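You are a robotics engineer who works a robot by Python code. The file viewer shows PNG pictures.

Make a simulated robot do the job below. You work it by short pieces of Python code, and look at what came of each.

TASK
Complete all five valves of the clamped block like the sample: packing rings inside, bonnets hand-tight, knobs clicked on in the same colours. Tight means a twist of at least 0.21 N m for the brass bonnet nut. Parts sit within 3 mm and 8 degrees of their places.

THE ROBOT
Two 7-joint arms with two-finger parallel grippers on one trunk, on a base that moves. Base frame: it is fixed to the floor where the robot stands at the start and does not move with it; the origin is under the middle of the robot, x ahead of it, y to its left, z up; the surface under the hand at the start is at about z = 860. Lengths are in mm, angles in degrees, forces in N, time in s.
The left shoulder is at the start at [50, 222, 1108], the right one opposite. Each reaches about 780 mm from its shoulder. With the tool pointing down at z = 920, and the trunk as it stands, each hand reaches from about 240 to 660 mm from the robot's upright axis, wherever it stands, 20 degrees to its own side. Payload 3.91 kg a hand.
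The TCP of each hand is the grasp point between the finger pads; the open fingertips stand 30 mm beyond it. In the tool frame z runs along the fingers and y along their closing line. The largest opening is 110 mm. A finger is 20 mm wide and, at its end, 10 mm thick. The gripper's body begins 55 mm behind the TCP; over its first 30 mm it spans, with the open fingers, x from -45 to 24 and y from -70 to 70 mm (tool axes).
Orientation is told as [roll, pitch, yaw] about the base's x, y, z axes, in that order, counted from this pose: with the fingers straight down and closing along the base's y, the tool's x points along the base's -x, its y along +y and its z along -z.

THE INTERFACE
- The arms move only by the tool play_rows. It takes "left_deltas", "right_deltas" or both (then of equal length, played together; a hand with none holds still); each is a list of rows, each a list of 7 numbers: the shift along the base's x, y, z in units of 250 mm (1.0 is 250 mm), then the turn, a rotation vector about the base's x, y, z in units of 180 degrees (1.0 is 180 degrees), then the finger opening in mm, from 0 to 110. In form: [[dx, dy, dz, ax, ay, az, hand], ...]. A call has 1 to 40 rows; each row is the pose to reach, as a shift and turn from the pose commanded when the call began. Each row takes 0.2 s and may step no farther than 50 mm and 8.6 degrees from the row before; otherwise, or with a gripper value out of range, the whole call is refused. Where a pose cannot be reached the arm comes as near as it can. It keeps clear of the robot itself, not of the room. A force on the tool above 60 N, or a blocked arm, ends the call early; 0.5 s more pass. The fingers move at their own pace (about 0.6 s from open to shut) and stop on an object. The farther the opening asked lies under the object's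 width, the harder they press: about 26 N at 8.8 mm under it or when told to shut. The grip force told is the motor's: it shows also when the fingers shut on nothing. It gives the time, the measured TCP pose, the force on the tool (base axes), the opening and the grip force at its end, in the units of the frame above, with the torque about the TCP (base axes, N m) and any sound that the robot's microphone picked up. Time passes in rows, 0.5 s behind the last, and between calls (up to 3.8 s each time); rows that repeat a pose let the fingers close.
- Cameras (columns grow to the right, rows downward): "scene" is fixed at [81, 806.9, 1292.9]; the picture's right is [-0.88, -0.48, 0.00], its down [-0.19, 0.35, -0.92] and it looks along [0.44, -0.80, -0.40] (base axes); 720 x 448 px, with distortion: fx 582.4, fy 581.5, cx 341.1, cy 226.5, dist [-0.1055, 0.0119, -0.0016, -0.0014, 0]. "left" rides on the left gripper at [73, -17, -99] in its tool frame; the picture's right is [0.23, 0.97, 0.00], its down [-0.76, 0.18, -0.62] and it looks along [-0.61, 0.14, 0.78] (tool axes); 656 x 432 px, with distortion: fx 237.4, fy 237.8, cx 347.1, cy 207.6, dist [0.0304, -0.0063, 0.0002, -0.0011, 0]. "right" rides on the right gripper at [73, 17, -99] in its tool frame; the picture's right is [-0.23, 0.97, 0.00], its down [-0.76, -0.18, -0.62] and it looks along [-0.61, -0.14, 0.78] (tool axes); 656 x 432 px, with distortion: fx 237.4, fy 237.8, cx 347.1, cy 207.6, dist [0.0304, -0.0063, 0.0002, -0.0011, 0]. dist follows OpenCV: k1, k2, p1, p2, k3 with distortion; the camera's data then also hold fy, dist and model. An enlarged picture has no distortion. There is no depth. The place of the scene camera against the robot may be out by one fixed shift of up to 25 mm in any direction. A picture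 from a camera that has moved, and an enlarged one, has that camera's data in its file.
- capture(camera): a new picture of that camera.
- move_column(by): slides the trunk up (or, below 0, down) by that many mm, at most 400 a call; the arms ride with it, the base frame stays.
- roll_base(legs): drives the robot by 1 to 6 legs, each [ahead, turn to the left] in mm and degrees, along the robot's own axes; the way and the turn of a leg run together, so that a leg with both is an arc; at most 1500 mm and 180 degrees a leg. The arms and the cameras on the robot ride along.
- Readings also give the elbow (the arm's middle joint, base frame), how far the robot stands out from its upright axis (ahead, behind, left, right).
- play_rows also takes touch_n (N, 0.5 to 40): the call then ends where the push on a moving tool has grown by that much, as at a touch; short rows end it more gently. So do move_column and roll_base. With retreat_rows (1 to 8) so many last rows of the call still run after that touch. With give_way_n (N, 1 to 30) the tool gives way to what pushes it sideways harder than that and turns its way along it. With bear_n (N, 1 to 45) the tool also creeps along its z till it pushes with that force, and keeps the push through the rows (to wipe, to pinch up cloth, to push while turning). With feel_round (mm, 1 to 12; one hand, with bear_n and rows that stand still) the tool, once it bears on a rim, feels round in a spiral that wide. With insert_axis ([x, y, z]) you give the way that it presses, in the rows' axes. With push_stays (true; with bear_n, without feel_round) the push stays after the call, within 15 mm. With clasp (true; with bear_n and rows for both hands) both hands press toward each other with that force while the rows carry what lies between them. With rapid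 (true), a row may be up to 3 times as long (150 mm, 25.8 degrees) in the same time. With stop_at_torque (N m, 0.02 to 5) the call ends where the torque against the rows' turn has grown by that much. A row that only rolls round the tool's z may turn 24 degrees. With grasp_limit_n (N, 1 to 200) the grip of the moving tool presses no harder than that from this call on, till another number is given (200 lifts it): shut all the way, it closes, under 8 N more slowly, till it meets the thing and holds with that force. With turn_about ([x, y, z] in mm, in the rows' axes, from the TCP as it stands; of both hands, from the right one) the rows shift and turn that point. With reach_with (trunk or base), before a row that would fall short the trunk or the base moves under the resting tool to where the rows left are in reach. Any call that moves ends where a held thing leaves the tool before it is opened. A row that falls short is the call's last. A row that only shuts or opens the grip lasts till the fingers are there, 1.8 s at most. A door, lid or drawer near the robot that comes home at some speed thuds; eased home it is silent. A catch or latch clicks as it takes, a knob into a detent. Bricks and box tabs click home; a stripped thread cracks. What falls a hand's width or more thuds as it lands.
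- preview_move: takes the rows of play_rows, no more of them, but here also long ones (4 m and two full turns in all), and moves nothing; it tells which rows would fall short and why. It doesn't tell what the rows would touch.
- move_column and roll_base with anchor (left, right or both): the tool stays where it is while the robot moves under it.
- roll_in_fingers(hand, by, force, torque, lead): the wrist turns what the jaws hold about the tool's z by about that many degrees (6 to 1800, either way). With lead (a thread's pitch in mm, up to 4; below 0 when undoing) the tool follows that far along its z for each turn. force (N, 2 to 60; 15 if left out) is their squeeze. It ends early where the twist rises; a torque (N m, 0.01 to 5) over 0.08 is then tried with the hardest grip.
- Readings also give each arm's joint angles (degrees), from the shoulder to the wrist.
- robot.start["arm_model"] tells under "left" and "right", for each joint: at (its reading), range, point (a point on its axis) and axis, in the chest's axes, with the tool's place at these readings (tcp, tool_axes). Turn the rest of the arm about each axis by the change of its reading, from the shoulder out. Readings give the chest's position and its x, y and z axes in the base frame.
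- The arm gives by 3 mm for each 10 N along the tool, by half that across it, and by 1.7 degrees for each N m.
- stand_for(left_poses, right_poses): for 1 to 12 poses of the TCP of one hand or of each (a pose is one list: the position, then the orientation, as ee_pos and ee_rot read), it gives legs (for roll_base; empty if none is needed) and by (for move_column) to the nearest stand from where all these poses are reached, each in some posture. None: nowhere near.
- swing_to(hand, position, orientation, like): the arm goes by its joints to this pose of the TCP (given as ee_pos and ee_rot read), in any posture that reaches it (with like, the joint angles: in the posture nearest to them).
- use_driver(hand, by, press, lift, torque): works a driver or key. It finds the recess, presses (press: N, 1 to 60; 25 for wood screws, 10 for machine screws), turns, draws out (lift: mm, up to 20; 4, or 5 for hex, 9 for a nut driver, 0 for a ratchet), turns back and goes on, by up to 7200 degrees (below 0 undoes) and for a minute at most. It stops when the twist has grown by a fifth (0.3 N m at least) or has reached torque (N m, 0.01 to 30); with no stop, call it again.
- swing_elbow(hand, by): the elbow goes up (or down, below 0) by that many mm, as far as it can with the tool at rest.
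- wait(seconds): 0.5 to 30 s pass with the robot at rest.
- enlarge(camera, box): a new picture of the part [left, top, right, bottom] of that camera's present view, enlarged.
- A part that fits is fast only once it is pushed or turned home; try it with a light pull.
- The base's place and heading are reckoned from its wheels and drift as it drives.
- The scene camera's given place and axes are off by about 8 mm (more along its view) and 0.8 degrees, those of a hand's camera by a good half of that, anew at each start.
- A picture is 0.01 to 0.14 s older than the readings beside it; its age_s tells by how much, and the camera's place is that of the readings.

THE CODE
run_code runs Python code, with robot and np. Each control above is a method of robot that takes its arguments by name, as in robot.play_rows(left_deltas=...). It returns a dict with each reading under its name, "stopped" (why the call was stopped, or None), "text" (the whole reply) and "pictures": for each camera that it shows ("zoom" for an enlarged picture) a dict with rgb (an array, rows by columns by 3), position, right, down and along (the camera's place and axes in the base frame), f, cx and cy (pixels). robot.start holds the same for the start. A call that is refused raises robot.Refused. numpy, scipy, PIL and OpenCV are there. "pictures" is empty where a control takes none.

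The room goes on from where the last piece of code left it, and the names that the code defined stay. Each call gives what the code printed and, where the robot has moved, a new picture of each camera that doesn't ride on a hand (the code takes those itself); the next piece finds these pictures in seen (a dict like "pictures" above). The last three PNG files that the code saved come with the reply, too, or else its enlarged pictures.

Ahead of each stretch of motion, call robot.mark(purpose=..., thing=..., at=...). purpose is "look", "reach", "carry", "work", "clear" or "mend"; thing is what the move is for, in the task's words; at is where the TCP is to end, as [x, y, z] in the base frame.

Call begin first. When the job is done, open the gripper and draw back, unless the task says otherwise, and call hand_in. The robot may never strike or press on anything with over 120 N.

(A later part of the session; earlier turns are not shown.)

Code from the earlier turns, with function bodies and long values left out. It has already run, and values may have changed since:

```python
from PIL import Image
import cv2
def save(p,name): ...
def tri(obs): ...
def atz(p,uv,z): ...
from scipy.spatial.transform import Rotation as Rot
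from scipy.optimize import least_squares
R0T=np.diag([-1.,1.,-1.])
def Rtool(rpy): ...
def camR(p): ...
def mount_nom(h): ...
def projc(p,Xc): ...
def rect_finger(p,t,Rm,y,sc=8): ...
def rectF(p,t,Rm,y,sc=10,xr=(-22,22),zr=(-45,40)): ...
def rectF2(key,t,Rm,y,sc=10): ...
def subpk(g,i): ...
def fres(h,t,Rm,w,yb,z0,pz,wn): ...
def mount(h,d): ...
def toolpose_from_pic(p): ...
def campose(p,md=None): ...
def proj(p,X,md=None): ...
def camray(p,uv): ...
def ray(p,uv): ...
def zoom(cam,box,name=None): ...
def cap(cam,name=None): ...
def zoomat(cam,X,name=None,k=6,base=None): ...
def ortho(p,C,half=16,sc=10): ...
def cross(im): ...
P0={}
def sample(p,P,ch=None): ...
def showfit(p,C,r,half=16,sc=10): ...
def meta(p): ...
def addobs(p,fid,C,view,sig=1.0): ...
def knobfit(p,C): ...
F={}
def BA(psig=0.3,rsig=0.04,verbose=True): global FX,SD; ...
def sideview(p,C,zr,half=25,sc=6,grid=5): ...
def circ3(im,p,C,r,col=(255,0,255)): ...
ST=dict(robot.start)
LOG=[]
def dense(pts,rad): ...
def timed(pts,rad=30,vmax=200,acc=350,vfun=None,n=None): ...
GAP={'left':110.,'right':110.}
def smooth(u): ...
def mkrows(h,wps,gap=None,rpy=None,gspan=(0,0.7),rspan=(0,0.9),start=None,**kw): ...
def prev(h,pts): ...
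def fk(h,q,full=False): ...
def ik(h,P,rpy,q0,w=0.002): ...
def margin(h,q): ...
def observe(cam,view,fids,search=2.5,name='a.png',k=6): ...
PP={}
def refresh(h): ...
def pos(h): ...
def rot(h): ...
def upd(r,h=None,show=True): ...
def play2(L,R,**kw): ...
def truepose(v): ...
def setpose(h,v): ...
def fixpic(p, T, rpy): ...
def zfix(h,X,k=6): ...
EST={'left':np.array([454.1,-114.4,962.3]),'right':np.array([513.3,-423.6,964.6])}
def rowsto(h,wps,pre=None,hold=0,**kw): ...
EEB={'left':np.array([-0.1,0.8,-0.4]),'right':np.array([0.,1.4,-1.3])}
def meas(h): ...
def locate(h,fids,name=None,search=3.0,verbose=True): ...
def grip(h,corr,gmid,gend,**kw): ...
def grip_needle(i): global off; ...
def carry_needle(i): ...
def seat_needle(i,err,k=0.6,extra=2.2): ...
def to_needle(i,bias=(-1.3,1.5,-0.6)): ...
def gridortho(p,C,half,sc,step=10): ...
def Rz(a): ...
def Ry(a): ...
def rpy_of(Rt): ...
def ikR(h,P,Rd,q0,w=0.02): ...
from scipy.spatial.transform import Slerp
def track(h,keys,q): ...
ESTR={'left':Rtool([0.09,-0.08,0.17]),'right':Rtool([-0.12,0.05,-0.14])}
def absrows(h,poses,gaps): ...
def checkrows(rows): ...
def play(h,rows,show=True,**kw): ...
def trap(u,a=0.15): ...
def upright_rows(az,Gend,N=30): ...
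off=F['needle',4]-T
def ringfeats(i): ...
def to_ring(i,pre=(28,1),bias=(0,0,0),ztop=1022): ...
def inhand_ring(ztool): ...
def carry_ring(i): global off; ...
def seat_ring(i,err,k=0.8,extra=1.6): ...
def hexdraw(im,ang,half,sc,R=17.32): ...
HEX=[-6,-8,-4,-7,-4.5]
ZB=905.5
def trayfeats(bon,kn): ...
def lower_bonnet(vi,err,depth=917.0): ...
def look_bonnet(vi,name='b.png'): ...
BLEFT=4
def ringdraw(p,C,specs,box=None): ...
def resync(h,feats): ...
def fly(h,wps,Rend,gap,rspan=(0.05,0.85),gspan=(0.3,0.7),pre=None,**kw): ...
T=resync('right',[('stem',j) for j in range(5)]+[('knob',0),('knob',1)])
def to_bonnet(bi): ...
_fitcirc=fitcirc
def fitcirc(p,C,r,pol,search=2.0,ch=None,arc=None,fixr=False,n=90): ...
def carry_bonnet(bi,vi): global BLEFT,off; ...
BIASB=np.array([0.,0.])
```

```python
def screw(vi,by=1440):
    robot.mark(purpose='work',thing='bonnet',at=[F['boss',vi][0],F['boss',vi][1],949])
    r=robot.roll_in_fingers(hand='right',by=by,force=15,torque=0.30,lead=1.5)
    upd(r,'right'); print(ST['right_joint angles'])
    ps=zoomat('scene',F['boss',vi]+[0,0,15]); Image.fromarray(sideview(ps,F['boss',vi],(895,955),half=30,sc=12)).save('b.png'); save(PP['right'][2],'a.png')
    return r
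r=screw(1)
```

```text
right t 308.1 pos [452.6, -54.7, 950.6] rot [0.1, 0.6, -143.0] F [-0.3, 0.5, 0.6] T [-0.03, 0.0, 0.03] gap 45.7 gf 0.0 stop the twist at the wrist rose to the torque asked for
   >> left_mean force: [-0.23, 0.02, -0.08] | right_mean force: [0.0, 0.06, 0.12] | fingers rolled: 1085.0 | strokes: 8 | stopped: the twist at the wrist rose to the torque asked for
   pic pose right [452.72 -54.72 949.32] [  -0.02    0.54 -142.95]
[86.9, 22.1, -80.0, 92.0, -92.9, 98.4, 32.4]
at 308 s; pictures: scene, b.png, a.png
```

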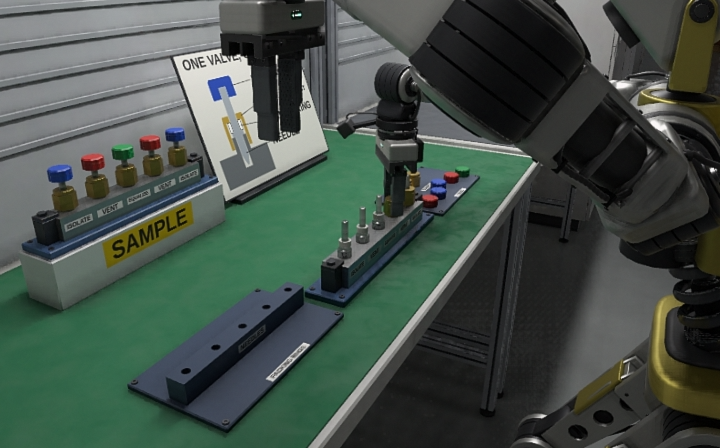

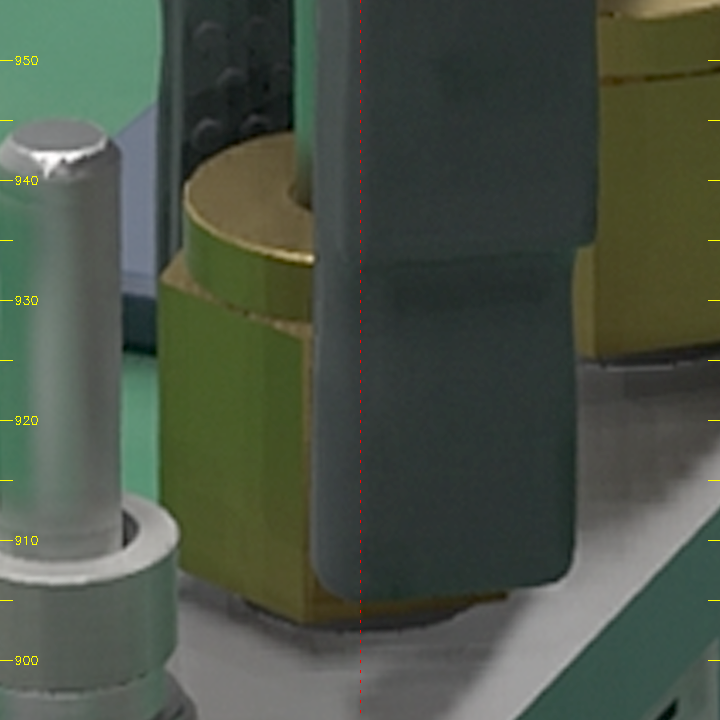

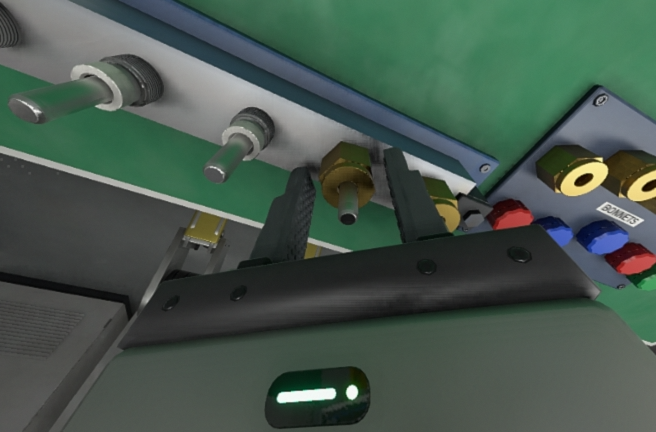

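```python
T=resync('right',[('stem',j) for j in range(1,4)]+trayfeats(range(2),[]))
to_bonnet(2)
assert np.abs((F['bonnet',2]-pos('right'))[:2]).max()<3
err=carry_bonnet(2,2)
```

```text
skip ('stem', 1) 3.7 0.077
   located right [451.37 -55.31 948.35] [   0.08    0.56 -142.32] n 3 maxres 9.5 | minus aim [-1.12 -0.91 -5.16] | minus meas [-0.79 -1.   -1.12]
(17, np.float64(39.6), np.float64(6.5))
right t 311.9 pos [523.7, -323.0, 906.4] rot [-0.2, 0.1, -64.9] F [0.2, -0.1, -0.2] T [0.0, 0.02, -0.01] gap 42.5 gf 0.0 stop None
   >> right joints allow a turn about the tool's z of: [260.0, -80.0]
   pic pose right [ 524.34 -322.11  906.33] [ -0.16   0.02 -64.88]
   skip ('knob', 1) 14.78 0
   skip ('knob', 4) 19.55 0
   located right [ 522.82 -322.2   905.61] [ -0.18   0.04 -64.82] n 4 maxres 1.5 | minus aim [0.42 0.77 0.11] | minus meas [-0.7  -0.04 -0.25]
bonnet rel [ -0.42  -0.77 -10.39]
[84.6, 49.4, -83.8, 76.4, -93.8, 91.4, -88.3]
right t 313.2 pos [522.3, -323.1, 907.9] rot [-0.2, 0.1, -64.8] F [-0.1, -0.1, 0.3] T [0.0, -0.01, -0.04] gap 29.7 gf 20.4 stop None
   >> right joints allow a turn about the tool's z of: [260.0, -80.0]
   pic pose right [ 524.14 -321.68  906.45] [ -0.18   0.08 -64.74]
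   skip ('knob', 1) 14.66 0
   skip ('knob', 4) 19.87 0
   located right [ 522.92 -322.11  906.58] [ -0.2    0.07 -64.7 ] n 3 maxres 1.3 | minus aim [0.89 1.56 1.08] | minus meas [ 0.2  -0.12 -0.09]
bonnet in tool [-0.57 -0.79 11.36]
right t 315.0 pos [518.8, -299.2, 1024.0] rot [0.3, 0.0, -55.4] F [-0.2, -0.2, -0.5] T [0.0, 0.0, -0.05] gap 21.6 gf 0.1 stop stopped in row 7 (right hand): the held thing left the tool; the commanded pose is now the measured one
   >> right joints allow a turn about the tool's z of: [260.0, -70.0] | stopped in row 7 (right hand): the held thing left the tool; the commanded pose is now the measured one
   pic pose right [ 518.64 -298.7  1025.5 ] [  0.08  -0.01 -55.43]
   (aim reset)
Traceback (most recent call last):
  File "code71", line 5, in <module>
    err=carry_bonnet(2,2)
  File "code68", line 18, in carry_bonnet
    assert r['stopped'] is None
           ^^^^^^^^^^^^^^^^^^^^
AssertionError
at 315 s; pictures: scene, b.png
```

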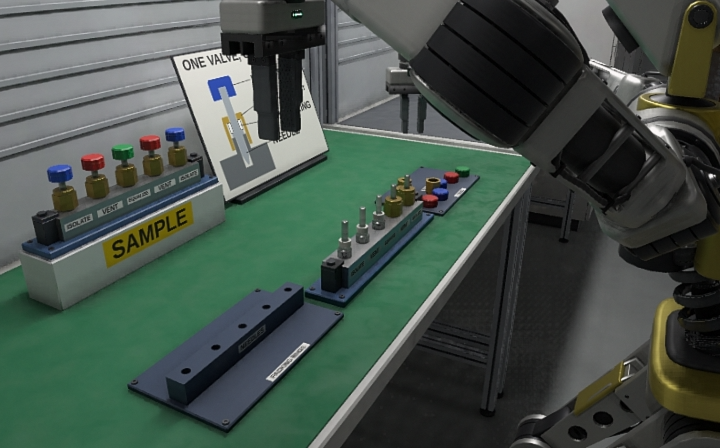

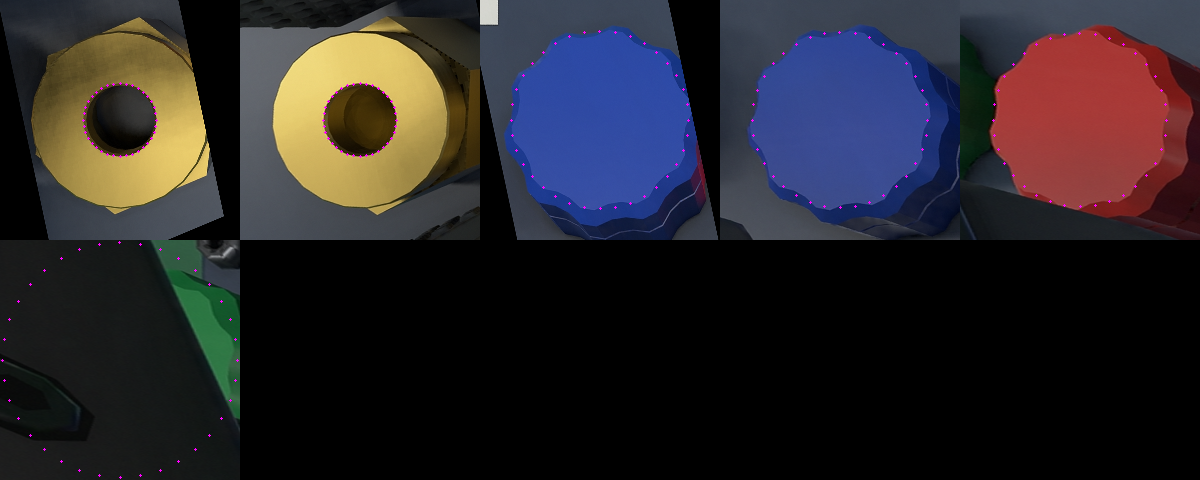

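```python
print(LOG[-1]['text'])
save(PP['right'][2],'a.png')
ps=zoom('scene',[380,150,490,220],'b.png')
pl=zfix('right',np.array([485,-290,880]),k=2.5); save(pl,'c.png')
```

```text
time_s: 315.0
left_ee_pos: [411.5, 337.7, 1181.1]
left_ee_rot: [0.1, -0.1, 0.1]
left_wrist_force: [0.2, -0.2, 0.5]
left_torque: [0.04, -0.04, -0.01]
left_finger_gap: 28.4
left_gripper_force: 0.1
left_joint angles: [143.4, 53.0, -115.3, 82.9, 118.2, -112.5, 28.7]
left_elbow: [171.7, 449.2, 1252.2]
right_ee_pos: [518.8, -299.2, 1024.0]
right_ee_rot: [0.3, 0.0, -55.4]
right_wrist_force: [-0.2, -0.2, -0.5]
right_torque: [0.0, 0.0, -0.05]
right_finger_gap: 21.6
right_gripper_force: 0.1
right_joint angles: [99.4, 45.8, -83.1, 75.3, -86.9, 104.6, -94.2]
right_elbow: [269.2, -423.3, 1138.3]
right joints allow a turn about the tool's z of: [260.0, -70.0]
trunk travel left (down, up): [-344.0, 139.0]
robot x, y, heading: [3.5, 3.2, -0.0]
stands out: [579.0, 293.0, 517.0, 485.0]
chest position: [-0.3, -0.2, 1102.1]
chest axes: [[1.0, -0.0001, 0.0], [0.0001, 1.0, 0.0005], [0.0, -0.0005, 1.0]]
stopped in row 7 (right hand): the held thing left the tool; the commanded pose is now the measured one
at 315 s; pictures: a.png, b.png, c.png
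```

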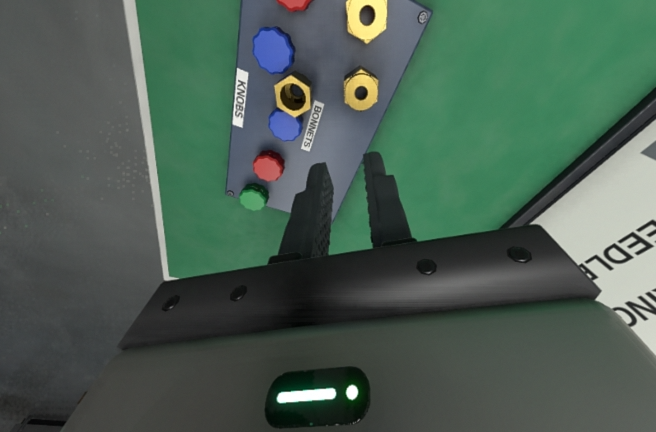

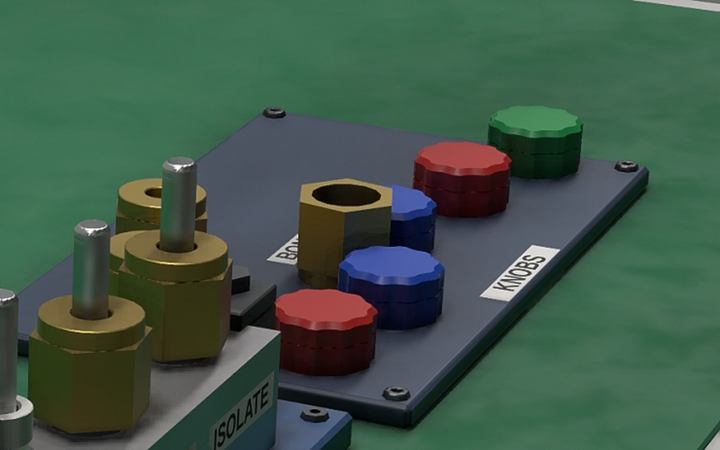

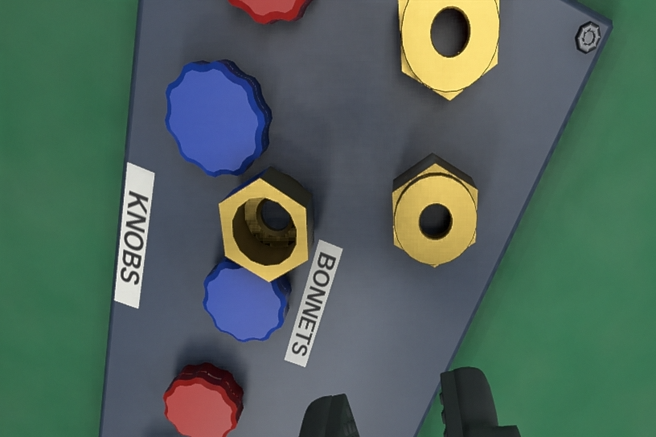

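```python
T=resync('right',[('bonnet',0),('bonnet',1),('knob',3),('knob',4)])
b=fixpic(PP['right'][2],*PP['right'][:2])
U0=atz(b,(293,97),895.2); print(U0)
p=zfix('right',U0,k=5); CU,r,e=fitcirc(p,U0,11.2,+1,search=3); print('upturned',CU,r,e)
im=hexdraw(gridortho(p,CU,25,14),0,25,14); Image.fromarray(im).save('a.png')
ims=[]
for j,uv in ((0,None),(1,(273,50)),(2,(285,125)),(3,None),(4,None)):
    C=F['knob',j] if uv is None else atz(b,uv,F['knob',j][2]); pk=zfix('right',C,k=5); C2,r,ph=knobfit(pk,C); print(j,C2,C2-F['knob',j],r); ims.append(showfit(pk,C2,r,half=22,sc=6))
Image.fromarray(np.hstack(ims)).save('b.png')
ps=zoomat('scene',CU); Image.fromarray(sideview(ps,CU,(855,905),half=30,sc=10)).save('c.png')
```

```text
located right [ 518.18 -297.25 1023.86] [  0.2    0.   -55.34] n 3 maxres 0.4 | minus aim [-0.05  1.3  -0.39] | minus meas [-0.05  1.3  -0.39]
[ 466.53 -297.59  895.2 ]
upturned [ 466.38 -297.86  895.2 ] 11.356687017027042 0.05204295050685859
0 [ 446.91 -225.46  884.21] [0. 0. 0.] 27.081100010292303
1 [ 441.   -273.26  884.21] [-5.82  4.14  0.  ] 14.405145061400868
2 [ 463.67 -331.6   884.21] [-1.27 -2.75  0.  ] 14.17859610444385
3 [ 455.64 -387.78  884.21] [-0.05  0.01  0.  ] 14.439974716676945
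4 [ 445.8  -440.06  884.21] [-0.04  0.01  0.  ] 14.458906076710914
at 315 s; pictures: a.png, b.png, c.png
```

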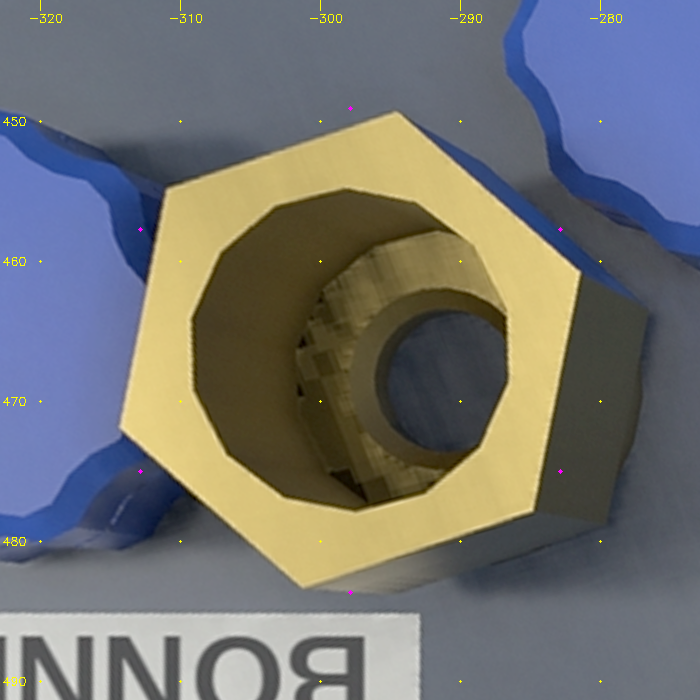

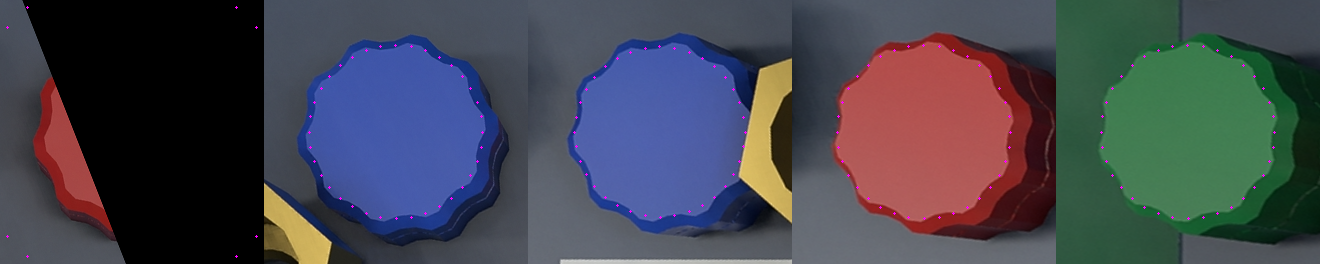

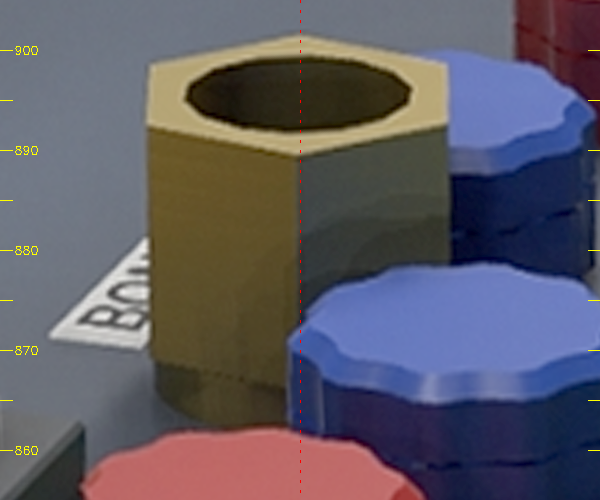

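```python
F['knob',1]=np.array([441.0,-273.26,884.21]); F['knob',2]=np.array([463.67,-331.25,884.21])
CU=np.array([466.33,-297.83,895.6])
bs=cap('scene'); print('board foot',atz(bs,(232,205),860),atz(bs,(328,161),860),'sample box',atz(bs,(62,311),860),atz(bs,(224,220),860))
def Rx(a): return Rot.from_euler('x',a,degrees=True).as_matrix()
RhR=Rx(90)@Rz(-90)@R0T; RhL=Rx(-90)@Rz(90)@R0T; RpR=Rtool([0,0,-71.3])
HX,HZ=570.,968.
o=track('right',[(EST['right'],ESTR['right']),(np.r_[CU[:2],916],RpR),(np.r_[CU[:2],960],RpR),(np.array([HX,-150,975]),Rx(60)@Rz(-85)@R0T),(np.array([HX,-30.5,HZ]),RhR)],np.array(ST['right_joint angles']))
for x in o: print('R',x)
EST['left']=meas('left'); ESTR['left']=Rtool(ST['left_ee_rot'])
o=track('left',[(EST['left'],ESTR['left']),(np.array([HX,130,1000]),Rx(-70)@Rz(70)@R0T),(np.array([HX,66,HZ]),RhL),(np.array([HX,31.5,HZ]),RhL),(np.array([520,20,1020]),Rx(-40)@Rz(40)@R0T),(np.array([453,5.5,1012]),R0T)],np.array(ST['left_joint angles']))
for x in o: print('L',x)
```

```text
board foot [814.18 -55.01 860.  ] [ 787.82 -410.64  860.  ] sample box [774.28 394.37 860.  ] [778.23  15.6  860.  ]
R (array([ 88.,  57., -87.,  96., -91.,  91., -70.]), np.float64(0.0), array([ 229., -462., 1101.]))
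R (array([ 92.,  57., -85.,  95., -88.,  97., -70.]), np.float64(0.0), array([ 230., -460., 1116.]))
R (array([ 74.,  37., -66.,  59., -51.,  77., -81.]), np.float64(0.0), array([ 291., -388., 1049.]))
R (array([ 60.,  22., -55.,  55., -35.,  66., -89.]), np.float64(0.0), array([ 299., -321.,  977.]))
L (array([ 88.,  38., -96.,  59., 164., -68.,  70.]), np.float64(0.0), array([ 296.,  391., 1099.]))
L (array([ 67.,  29., -73.,  54., 164., -67.,  82.]), np.float64(0.0), array([ 301.,  351., 1010.]))
L (array([ 68.,  26., -74.,  55., 163., -63.,  83.]), np.float64(0.0), array([ 308.,  335., 1008.]))
L (array([ 98.,  29., -92.,  78., 125., -64.,  84.]), np.float64(0.0), array([ 318.,  348., 1147.]))
L (array([ 111.,   12., -101.,   83.,  112.,  -87.,   68.]), np.float64(0.0), array([ 327.,  265., 1212.]))
at 315 s; pictures: none, as the robot has not moved
```

```python
g=np.r_[CU[:2],916.1]; P=EST['right']
robot.mark(purpose='mend',thing='bonnet',at=g.tolist())
play('right',fly('right',[(g[0],g[1],975),g],RpR,42,rad=[(50,30)],gspan=(0,0.5),rspan=(0,0.6),vmax=120,vfun=lambda X,s,L:40 if L-s<15 else 999))
T=locate('right',[('bonnet',1),('bonnet',0),('knob',1),('knob',3),('knob',4)])
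p=zfix('right',CU,k=5); C2,r,e=fitcirc(p,CU,11.35,+1,search=3); Rt=Rtool(PP['right'][1]); print('in tool',Rt.T@(C2-T),r,e)
Image.fromarray(hexdraw(gridortho(p,C2,30,10),-11.3,30,10)).save('b.png'); save(PP['right'][2],'a.png')
```

```text
right t 317.3 pos [466.7, -299.0, 915.7] rot [-0.1, 0.0, -71.6] F [0.5, -0.5, 0.6] T [-0.01, -0.03, 0.0] gap 41.8 gf 0.0 stop None
   >> right joints allow a turn about the tool's z of: [240.0, -100.0]
   pic pose right [ 467.09 -297.28  916.79] [ -0.16  -0.03 -71.58]
   skip ('knob', 1) 9.42 0
   skip ('knob', 3) 17.14 0
   skip ('knob', 4) 17.29 0
   located right [ 466.03 -296.9   915.31] [ -0.14  -0.01 -71.59] n 2 maxres 0.3 | minus aim [-0.3   0.93 -0.79] | minus meas [-0.37  0.84 -0.44]
in tool [-0.63  0.43 19.71] 11.23577995261872 0.05784029976783231
at 317 s; pictures: scene, b.png, a.png
```

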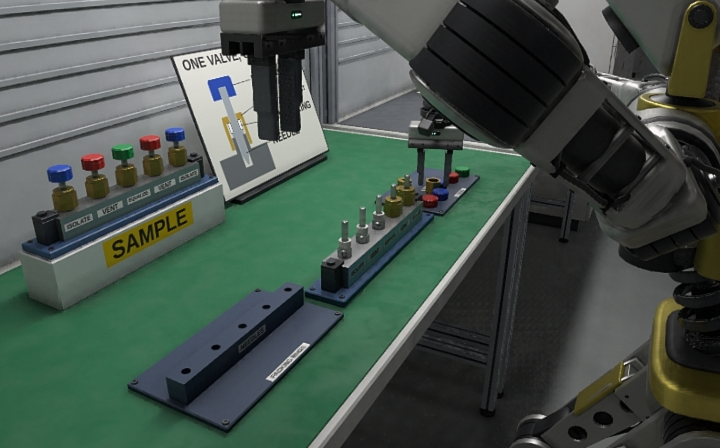

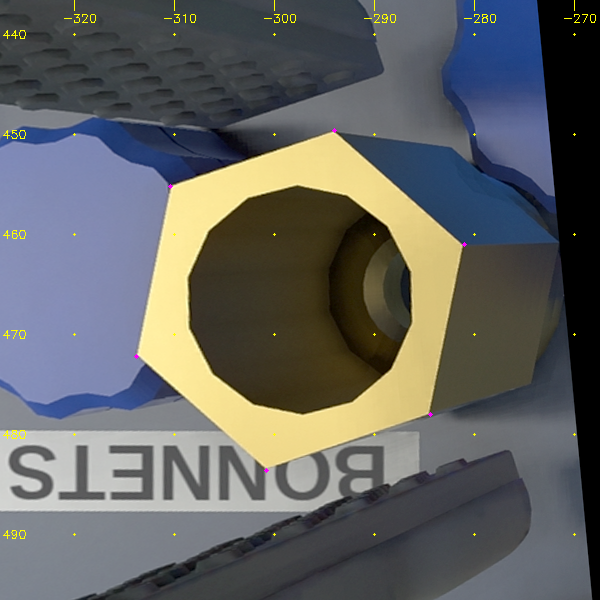

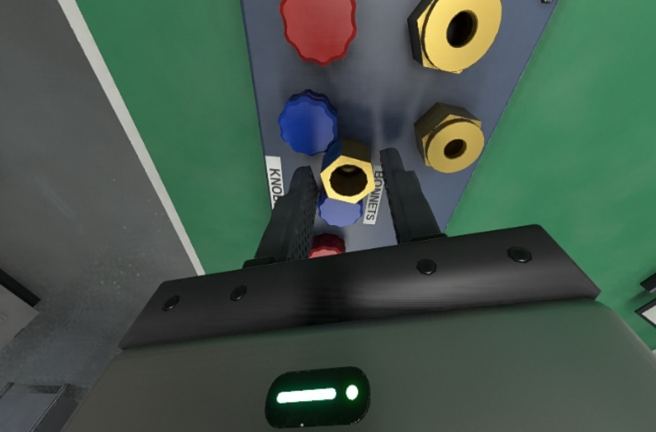

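```python
robot.mark(purpose='mend',thing='bonnet',at=pos('right').tolist())
d=Rt@np.array([-0.3,0.3,0]); grip('right',d,34,0.0)
assert 27<ST['right_finger_gap']<31
RhL=Rx(-80)@Rz(90)@R0T; RhR=Rx(100)@Rz(-90)@R0T; zR=RhR[:,2]; Pf=np.array([570,-10,1000.])
PR=Pf-19.7*zR; PLf=Pf+42.3*zR; PLp=PLf+35*zR
def curve(pts,rad):
    D=dense(pts,rad); s=np.r_[0,np.cumsum(np.linalg.norm(np.diff(D,axis=0),axis=1))]
    return lambda w:np.array([np.interp(w*s[-1],s,D[:,j]) for j in range(3)])
N=30; U=np.arange(1,N+1)/N
cR=curve([EST['right'],EST['right']+[0,0,45],np.array([565,-215,975]),PR],[(25,30),(70,80)])
cL=curve([EST['left'],np.array([560,190,1040]),PLp],[(110,70)])
slR=Slerp([0,1],Rot.from_matrix([ESTR['right'],RhR])); slL=Slerp([0,1],Rot.from_matrix([ESTR['left'],RhL]))
pR=[(cR(float(trap(u,0.25))),slR(float(trap((u-0.25)/0.7,0.2))).as_matrix()) for u in U]
pL=[(cL(float(trap(u,0.25))),slL(float(trap((u-0.05)/0.85,0.2))).as_matrix()) for u in U]
rR=absrows('right',pR,[0]*N); rL=absrows('left',pL,28+14*smooth(U/0.5))
print(checkrows(rR),checkrows(rL)); print(robot.preview_move(left_deltas=rL,right_deltas=rR)['text'])
rL2=rL+absrows('left',pL+[(PLf,RhL)],[42]*31)[-1:]; print(robot.preview_move(left_deltas=rL2,right_deltas=rR+rR[-1:])['text'])
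for (P,R),(P2,R2) in list(zip(pR,pL))[2::3]: print(P,P-190*R[:,2],'|',P2,P2-190*R2[:,2])
for h,pp in (('right',pR),('left',pL)):
    q=np.array(ST[h+'_joint angles'])
    for P,R in pp: q,e=ikR(h,P,R,q)
    print(h,np.round(q),e,fk(h,q,True)[2][3])
```

```text
right t 317.8 pos [467.8, -298.5, 917.7] rot [-0.2, 0.0, -71.6] F [-0.7, -0.3, -0.5] T [0.0, -0.01, 0.01] gap 29.5 gf 25.8 stop None
   >> right joints allow a turn about the tool's z of: [240.0, -100.0]
   pic pose right [ 467.15 -296.97  914.81] [ -0.16   0.03 -71.52]
(30, np.float64(15.3), np.float64(6.0)) (30, np.float64(16.6), np.float64(5.6))
every row is in reach
every row is in reach
[ 466.71 -298.02  925.27] [ 466.71 -298.02 1115.27] | [ 416.9   333.62 1175.36] [ 418.77  335.53 1365.35]
[ 470.   -295.24  951.94] [ 470.   -295.24 1141.94] | [ 434.41  316.04 1158.79] [ 452.71  336.82 1346.77]
[ 500.32 -269.63  965.85] [ 501.17 -274.87 1155.78] | [ 462.15  288.21 1132.56] [ 502.13  343.42 1309.91]
[ 533.06 -238.1   970.93] [ 539.9  -284.64 1155.01] | [ 491.35  258.9  1104.94] [ 544.22  349.87 1263.15]
[ 555.42 -198.68  976.45] [ 567.93 -299.27 1137.15] | [ 519.46  228.04 1077.95] [ 575.02  352.64 1210.2 ]
[ 565.85 -154.51  982.  ] [ 580.32 -299.64 1103.77] | [ 543.58  192.23 1053.39] [ 591.38  345.43 1155.1 ]
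[ 567.85 -109.05  987.32] [ 580.37 -284.77 1058.48] | [ 560.63  150.12 1033.5 ] [ 590.9   324.46 1102.7 ]
[569.02 -65.81 992.35] [ 575.86 -255.18 1006.21] | [ 566.87  104.91 1021.74] [ 575.48  290.03 1063.66]
[569.75 -38.5  995.52] [ 570.61 -226.45  967.7 ] | [ 569.22   75.82 1015.5 ] [ 569.22  262.93 1048.5 ]
[570.   -29.4  996.58] [ 570.   -216.51  963.59] | [ 570.     66.13 1013.42] [ 570.    253.24 1046.42]
right [ 57.  20. -47.  54. -33.  68. -91.] 1.5065329794883005e-05 [ 296.2  -308.34  962.54]
left [ 81.  33. -85.  61. 164. -62.  91.] 1.3891858116413186e-05 [ 306.51  369.21 1067.66]
at 318 s; pictures: scene
```

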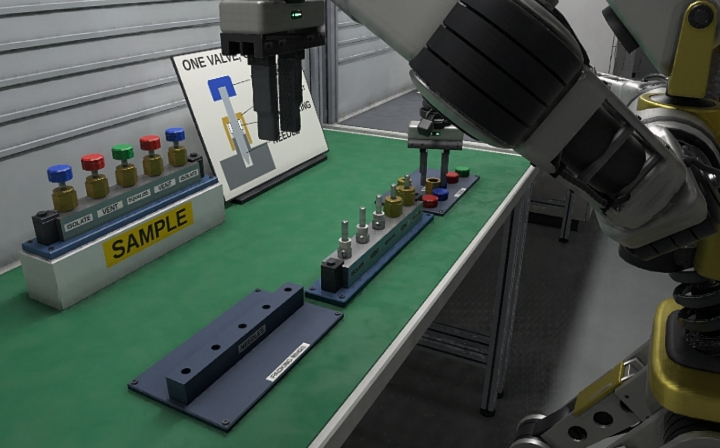

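```python
Pf=np.array([570,-10,1012.]); PR=Pf-19.7*zR; PLf=Pf+42.3*zR; PLp=PLf+35*zR
cR=curve([EST['right'],EST['right']+[0,0,45],np.array([565,-215,980]),PR],[(25,30),(70,80)])
cL=curve([EST['left'],np.array([560,190,1050]),PLp],[(110,70)])
pR=[(cR(float(trap(u,0.25))),slR(float(trap((u-0.25)/0.7,0.2))).as_matrix()) for u in U]
pL=[(cL(float(trap(u,0.25))),slL(float(trap((u-0.05)/0.85,0.2))).as_matrix()) for u in U]
rR=absrows('right',pR,[0]*N); rL=absrows('left',pL,28+14*smooth(U/0.5))
assert 'every row' in robot.preview_move(left_deltas=rL,right_deltas=rR)['text']
def both(L,R,**kw):
    r=play2(L,R,**kw)
    for h,rows in (('left',L),('right',R)):
        if r['stopped'] is None: EST[h]=EST[h]+250*np.array(rows[-1][:3]); ESTR[h]=Rot.from_rotvec(np.array(rows[-1][3:6])*np.pi).as_matrix()@ESTR[h]
        else: EST[h]=meas(h); ESTR[h]=Rtool(ST[h+'_ee_rot'])
    return r
robot.mark(purpose='mend',thing='bonnet',at=PR.tolist())
r=both(rL,rR)
print(ST['left_joint angles'],ST['left_elbow'],ST['right_joint angles'],ST['right_elbow'])
save(PP['left'][2],'a.png'); p=zoom('left',[280,100,420,200],'b.png'); p=zoom('right',[280,100,420,220],'c.png')
```

```text
left t 324.3 pos [571.9, 64.7, 1025.1] rot [0.6, 79.7, 90.5] F [-0.6, 0.7, -1.0] T [0.0, 0.01, 0.01] gap 41.5 gf 0.0 stop None
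right t 324.3 pos [569.8, -28.7, 1010.1] rot [-178.7, 80.0, 91.5] F [-1.2, 0.1, -1.1] T [-0.03, 0.01, 0.02] gap 29.4 gf 25.7 stop None
   >> left joints allow a turn about the tool's z of: [280.0, -70.0] | right joints allow a turn about the tool's z of: [290.0, -90.0]
   pic pose left [ 570.7    66.02 1025.21] [ 0.11 79.72 90.13]
   pic pose right [ 571.49  -27.7  1009.29] [-178.95   79.98   91.  ]
[71.2, 30.4, -60.8, 61.5, 141.4, -67.2, 104.0] [303.0, 357.1, 1022.7] [58.5, 20.8, -48.4, 56.4, -31.3, 66.8, -88.7] [299.3, -315.2, 961.2]
at 324 s; pictures: scene, a.png, b.png, c.png
```

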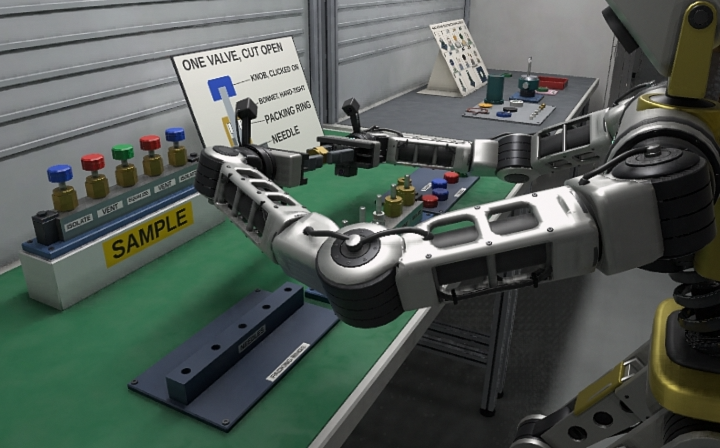

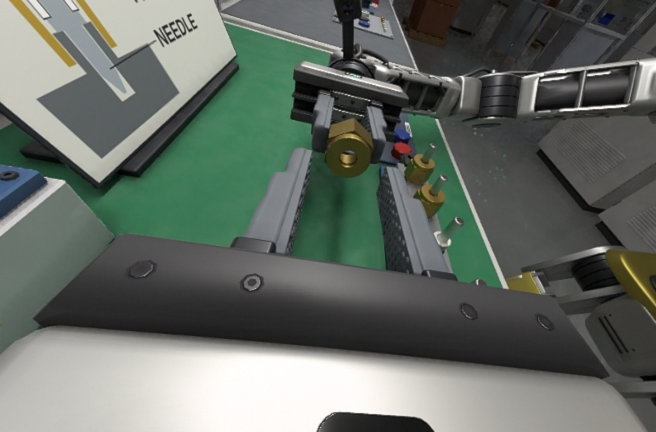

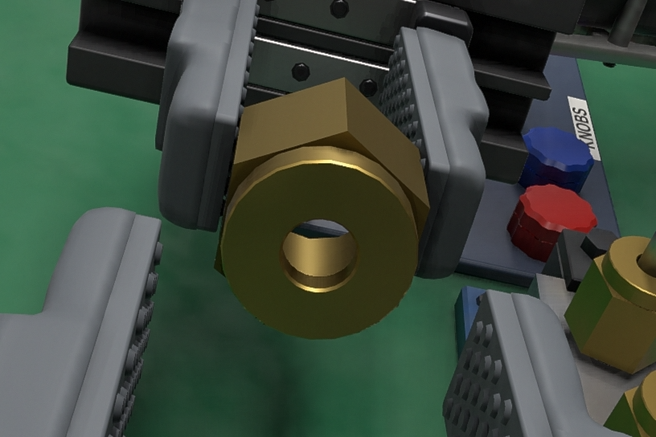

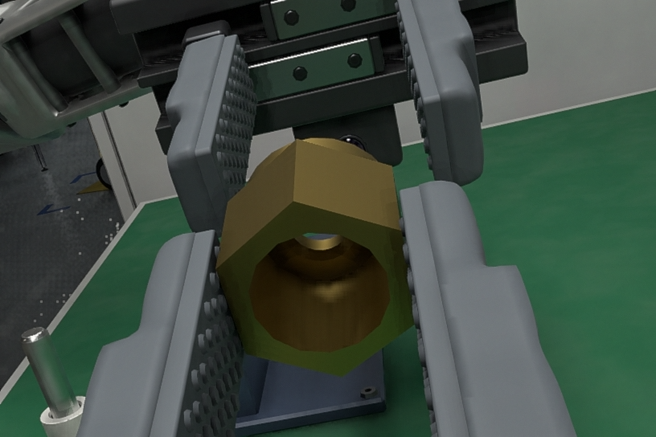

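```python
def toolpic(p): return fixpic(p,np.zeros(3),[0,0,0])
Rl=Rtool(ST['left_ee_rot']); Rr_=Rtool(ST['right_ee_rot'])
top=meas('right')+Rr_@np.array([-0.3,0,19.7+29]); tl=Rl.T@(top-meas('left')); print('by poses',tl,'axes',Rl.T@Rr_)
pT=toolpic(zoom('left',[295,120,405,193]))
for zt in (tl[2]-2,tl[2],tl[2]+2):
    C0=np.array([-tl[0],tl[1],-zt]); C1,r1,e1=fitcirc(pT,C0,6.0,0,search=3); C2,r2,e2=fitcirc(pT,C1,14.6,0,search=0.5); print(round(zt,1),C1,round(r1,2),C2,round(r2,3),round(e2,3))
C0=np.array([-tl[0],tl[1],-tl[2]]); C1,r1,e1=fitcirc(pT,C0,6.0,0,search=3); C2,r2,e2=fitcirc(pT,C1,14.6,0,search=0.5)
im1=hexdraw(showfit(pT,C2,[r1,r2],half=25,sc=10),0,25,10)
for j in (0,1):
    pp=P0['right','bonnet',j]; Ca,ra,ea=fitcirc(pp,F['bonnet',j]+[0.6,-0.5,0],6.0,+1,search=2); print('tray ref',ra,fitcirc(pp,Ca,14.6,0,search=0.5))
Ch=C2.copy(); Ch[2]-=5
Image.fromarray(np.hstack([im1,hexdraw(ortho(pT,Ch,25,10),0,25,10)])).save('a.png')
```

```text
by poses [ 0.66  1.17 46.17] axes [[ 1.   -0.   -0.01]
 [-0.   -1.    0.  ]
 [-0.01 -0.   -1.  ]]
44.2 [ -2.     0.76 -44.17] 5.72 [ -2.04   0.68 -44.17] 13.957 0.041
46.2 [ -1.01   0.99 -46.17] 5.8 [ -1.06   0.93 -46.17] 14.156 0.039
48.2 [ -0.01   1.23 -48.17] 5.89 [ -0.06   1.17 -48.17] 14.359 0.039
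tray ref 5.969754595935095 (array([ 505.63, -223.3 ,  895.22]), np.float64(14.446971206129637), 0.05379644101124418)
tray ref 5.9770321932946535 (array([ 522.43, -273.  ,  895.22]), np.float64(14.452201646141262), 0.05152114657305974)
at 324 s; pictures: a.png
```

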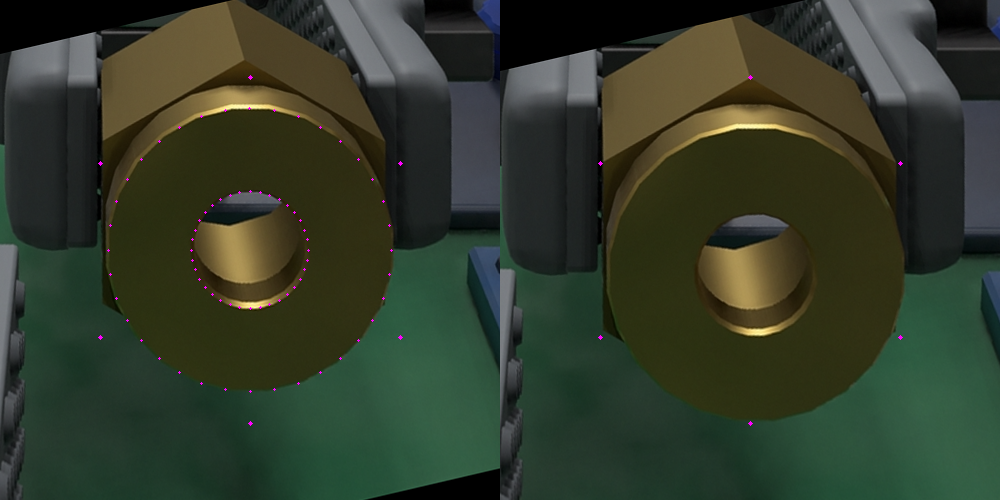

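```python
d=Rl@np.array([0.55,1.05,33.5]); P=EST['left']
robot.mark(purpose='mend',thing='bonnet',at=(P+d).tolist())
play('left',rowsto('left',[P+Rl@np.array([0.55,1.05,8]),P+d],rad=4,vmax=25,acc=60),touch_n=4)
Rl=Rtool(ST['left_ee_rot']); top=meas('right')+Rtool(ST['right_ee_rot'])@np.array([-0.3,0,48.7]); tl=Rl.T@(top-meas('left')); print('by poses',tl)
p=zoom('left',[280,120,420,230],'b.png'); pT=toolpic(p)
for zt in (12.7,13.7,14.7):
    C1,r1,e1=fitcirc(pT,np.array([0,0,-zt]),5.85,0,search=2.5); C2,r2,e2=fitcirc(pT,C1,14.3,0,search=0.5); print(zt,C1,round(r1,2),C2,round(r2,3),round(e2,3))
C1,r1,e1=fitcirc(pT,np.array([0,0,-13.7]),5.85,0,search=2.5)
Image.fromarray(hexdraw(ortho(pT,C1-[0,0,5],28,10),0,28,10)).save('a.png')
p=zoom('right',[280,110,420,220],'c.png')
```

```text
left t 326.4 pos [571.0, 33.9, 1020.6] rot [0.7, 79.6, 90.8] F [0.6, -0.1, 0.1] T [0.0, 0.01, 0.02] gap 41.5 gf 0.0 stop None
   >> left joints allow a turn about the tool's z of: [280.0, -70.0]
   pic pose left [ 571.27   32.63 1019.13] [ 1.1  79.7  91.14]
by poses [-0.44  0.27 15.13]
12.7 [ -0.85  -0.52 -12.7 ] 5.75 [ -0.88  -0.55 -12.7 ] 13.92 0.038
13.7 [ -0.2   -0.38 -13.7 ] 5.81 [ -0.22  -0.41 -13.7 ] 14.051 0.038
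14.7 [  0.46  -0.24 -14.7 ] 5.86 [  0.43  -0.27 -14.7 ] 14.183 0.038
at 326 s; pictures: scene, b.png, a.png, c.png
```

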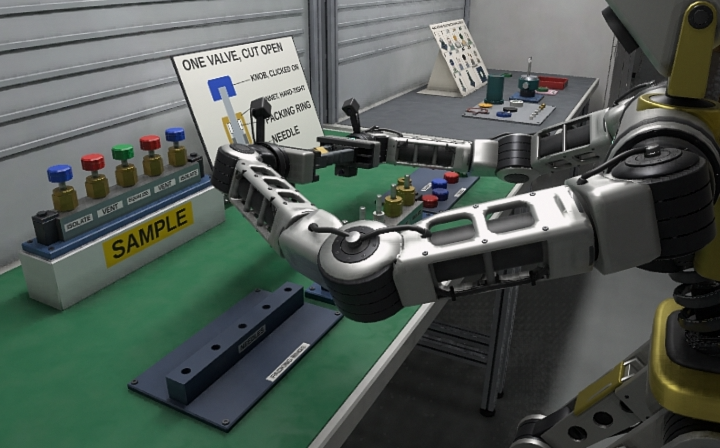

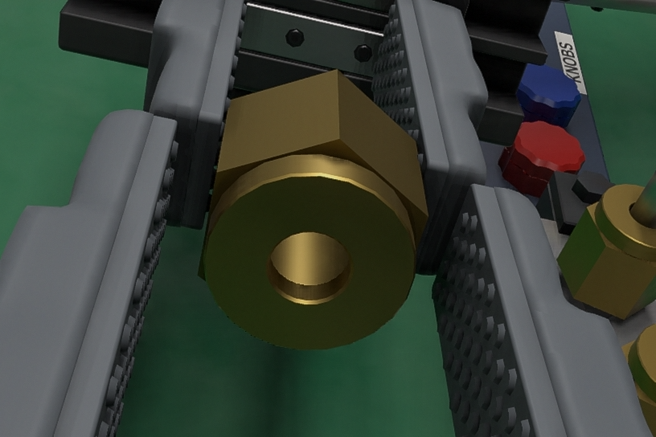

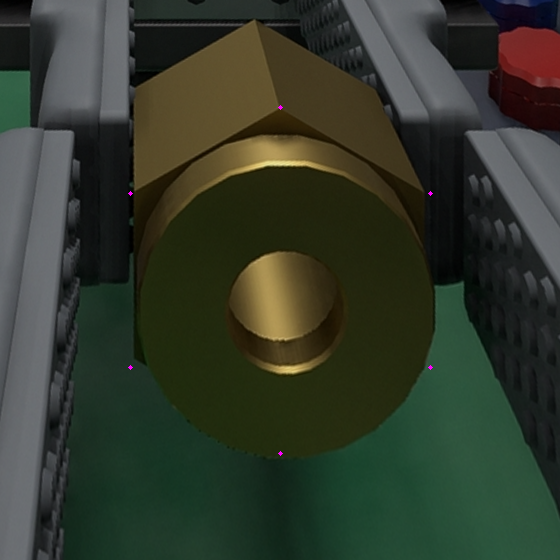

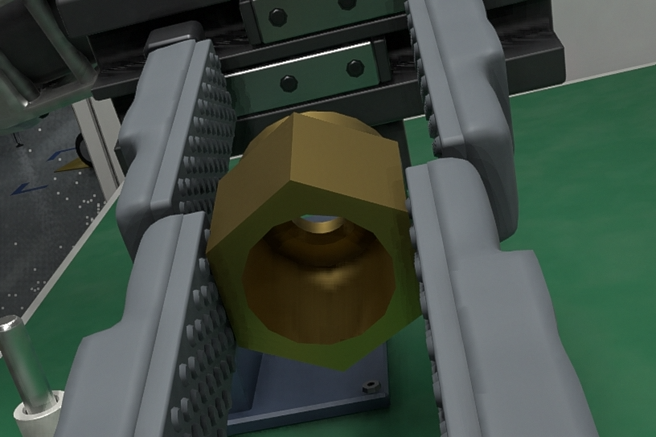

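```python
pz=toolpic(zoom('left',[295,128,405,201])); im=(255*(np.array(pz['rgb'])/255.)**0.6).astype(np.uint8)
pts={(180,5):(339,142),(180,29):(337,70),(240,5):(215,178),(240,29):(231,99),(120,5):(427,216),(120,29):(414,137),(300,5):(198,274)}
def model(x,a,dz,R=17.32): 
    aa=np.radians(a+x[3]); return np.array([x[0]+R*np.cos(aa),x[1]+R*np.sin(aa),x[2]-dz])
for Rr0 in (17.32,17.1):
    s=least_squares(lambda x:np.ravel([proj(pT,model(x,a,dz,Rr0))-uv for (a,dz),uv in pts.items()]),[0,0,-15,0]); print(Rr0,s.x,np.abs(s.fun).max())
s=least_squares(lambda x:np.ravel([proj(pT,model(x,a,dz*x[5] if dz==5 else 5*x[5]+24,x[4]))-uv for (a,dz),uv in pts.items()]+[(proj(pT,x[:3])-proj(pT,C1))]),[0,0,-15,0,17.3,1]); print(s.x,np.abs(s.fun).max())
# the left fingertips as the right camera sees them
pR_=toolpic(p); x=s.x
for nm,uv,y in (('a',(452,199),None),): pass
im=(255*(np.array(p['rgb'])/255.)**0.6).astype(np.uint8).copy()
for zt,col in ((14,(255,0,0)),(17,(0,255,255))):
    for sy in (-1,1):
        for sx in (-1,1):
            Q=np.array([sx*9.7,sy*21.1,-(48.7+zt-30)]); u,v=proj(pR_,Q); cv2.circle(im,(int(u),int(v)),2,col,-1)
Image.fromarray(im).resize((1312,874)).save('a.png')
```

```text
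17.32 [  2.48   0.29 -18.48   0.31] 3.6530015210101965
17.1 [  1.68   0.11 -17.13   0.28] 3.3621290175998695
[  0.39  -0.19 -14.61   0.2   16.74   1.07] 2.9152050526817277
at 326 s; pictures: a.png
```

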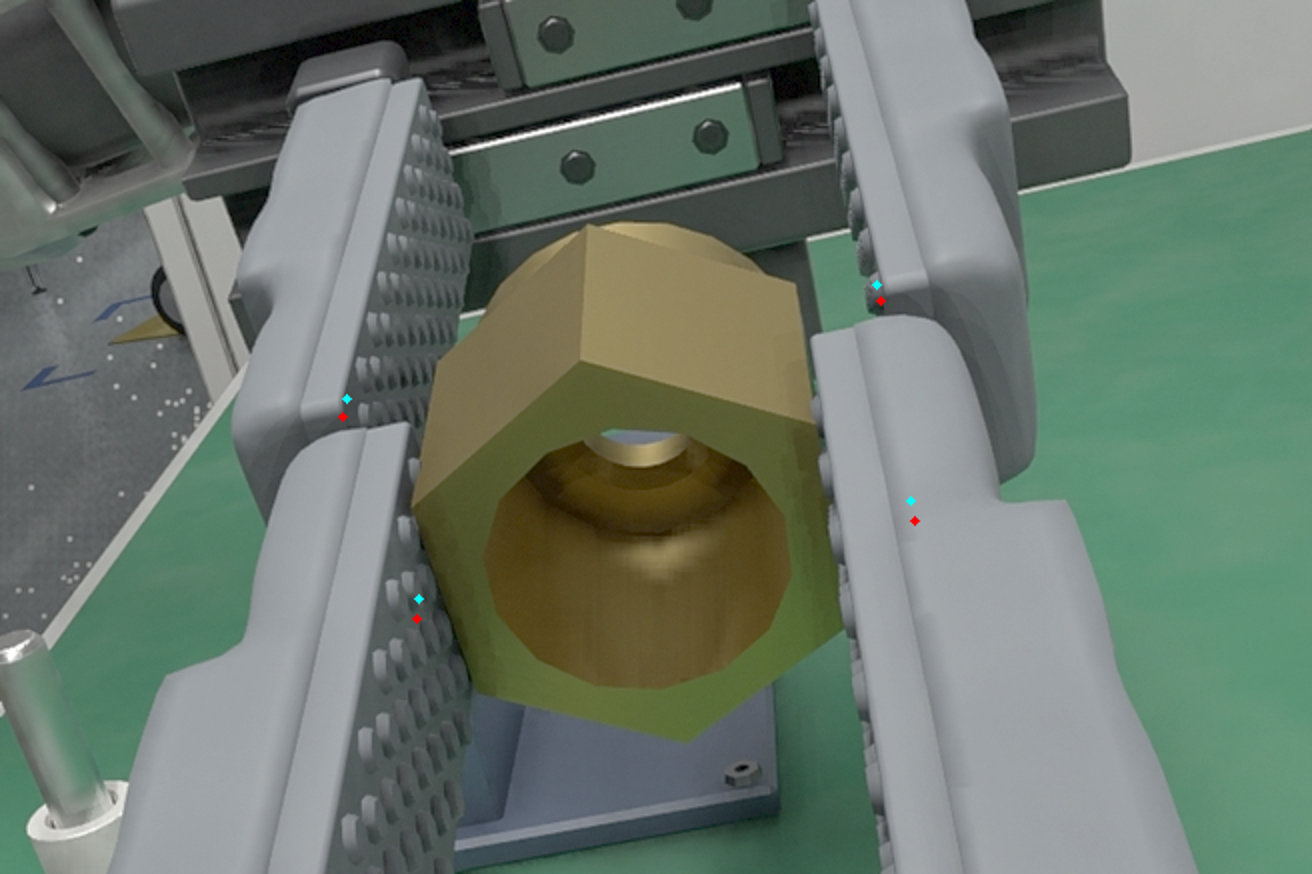

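```python
d=Rl@np.array([-1.1,-0.15,2.0])
robot.mark(purpose='mend',thing='bonnet',at=(EST['left']+d).tolist())
c=list(d/250); r=play('left',[c+[0,0,0,38.],c+[0,0,0,33.],c+[0,0,0,0.]])
print(r['right_wrist_force'],r['right_torque'],r['right_finger_gap'])
p=zoom('left',[280,120,420,230],'b.png')
```

```text
left t 327.2 pos [569.3, 31.9, 1018.8] rot [0.6, 79.7, 90.8] F [0.7, 0.3, 1.0] T [-0.02, -0.01, 0.01] gap 29.7 gf 26.2 stop None
   >> left_mean force: [0.27, -0.07, 0.28] | right_mean force: [-0.41, -0.01, -1.62] | left joints allow a turn about the tool's z of: [280.0, -70.0]
   pic pose left [ 569.63   32.38 1018.85] [ 0.53 79.67 90.58]
[-1.0, 1.1, -1.2] [-0.08, -0.01, -0.01] 29.4
at 327 s; pictures: scene, b.png
```

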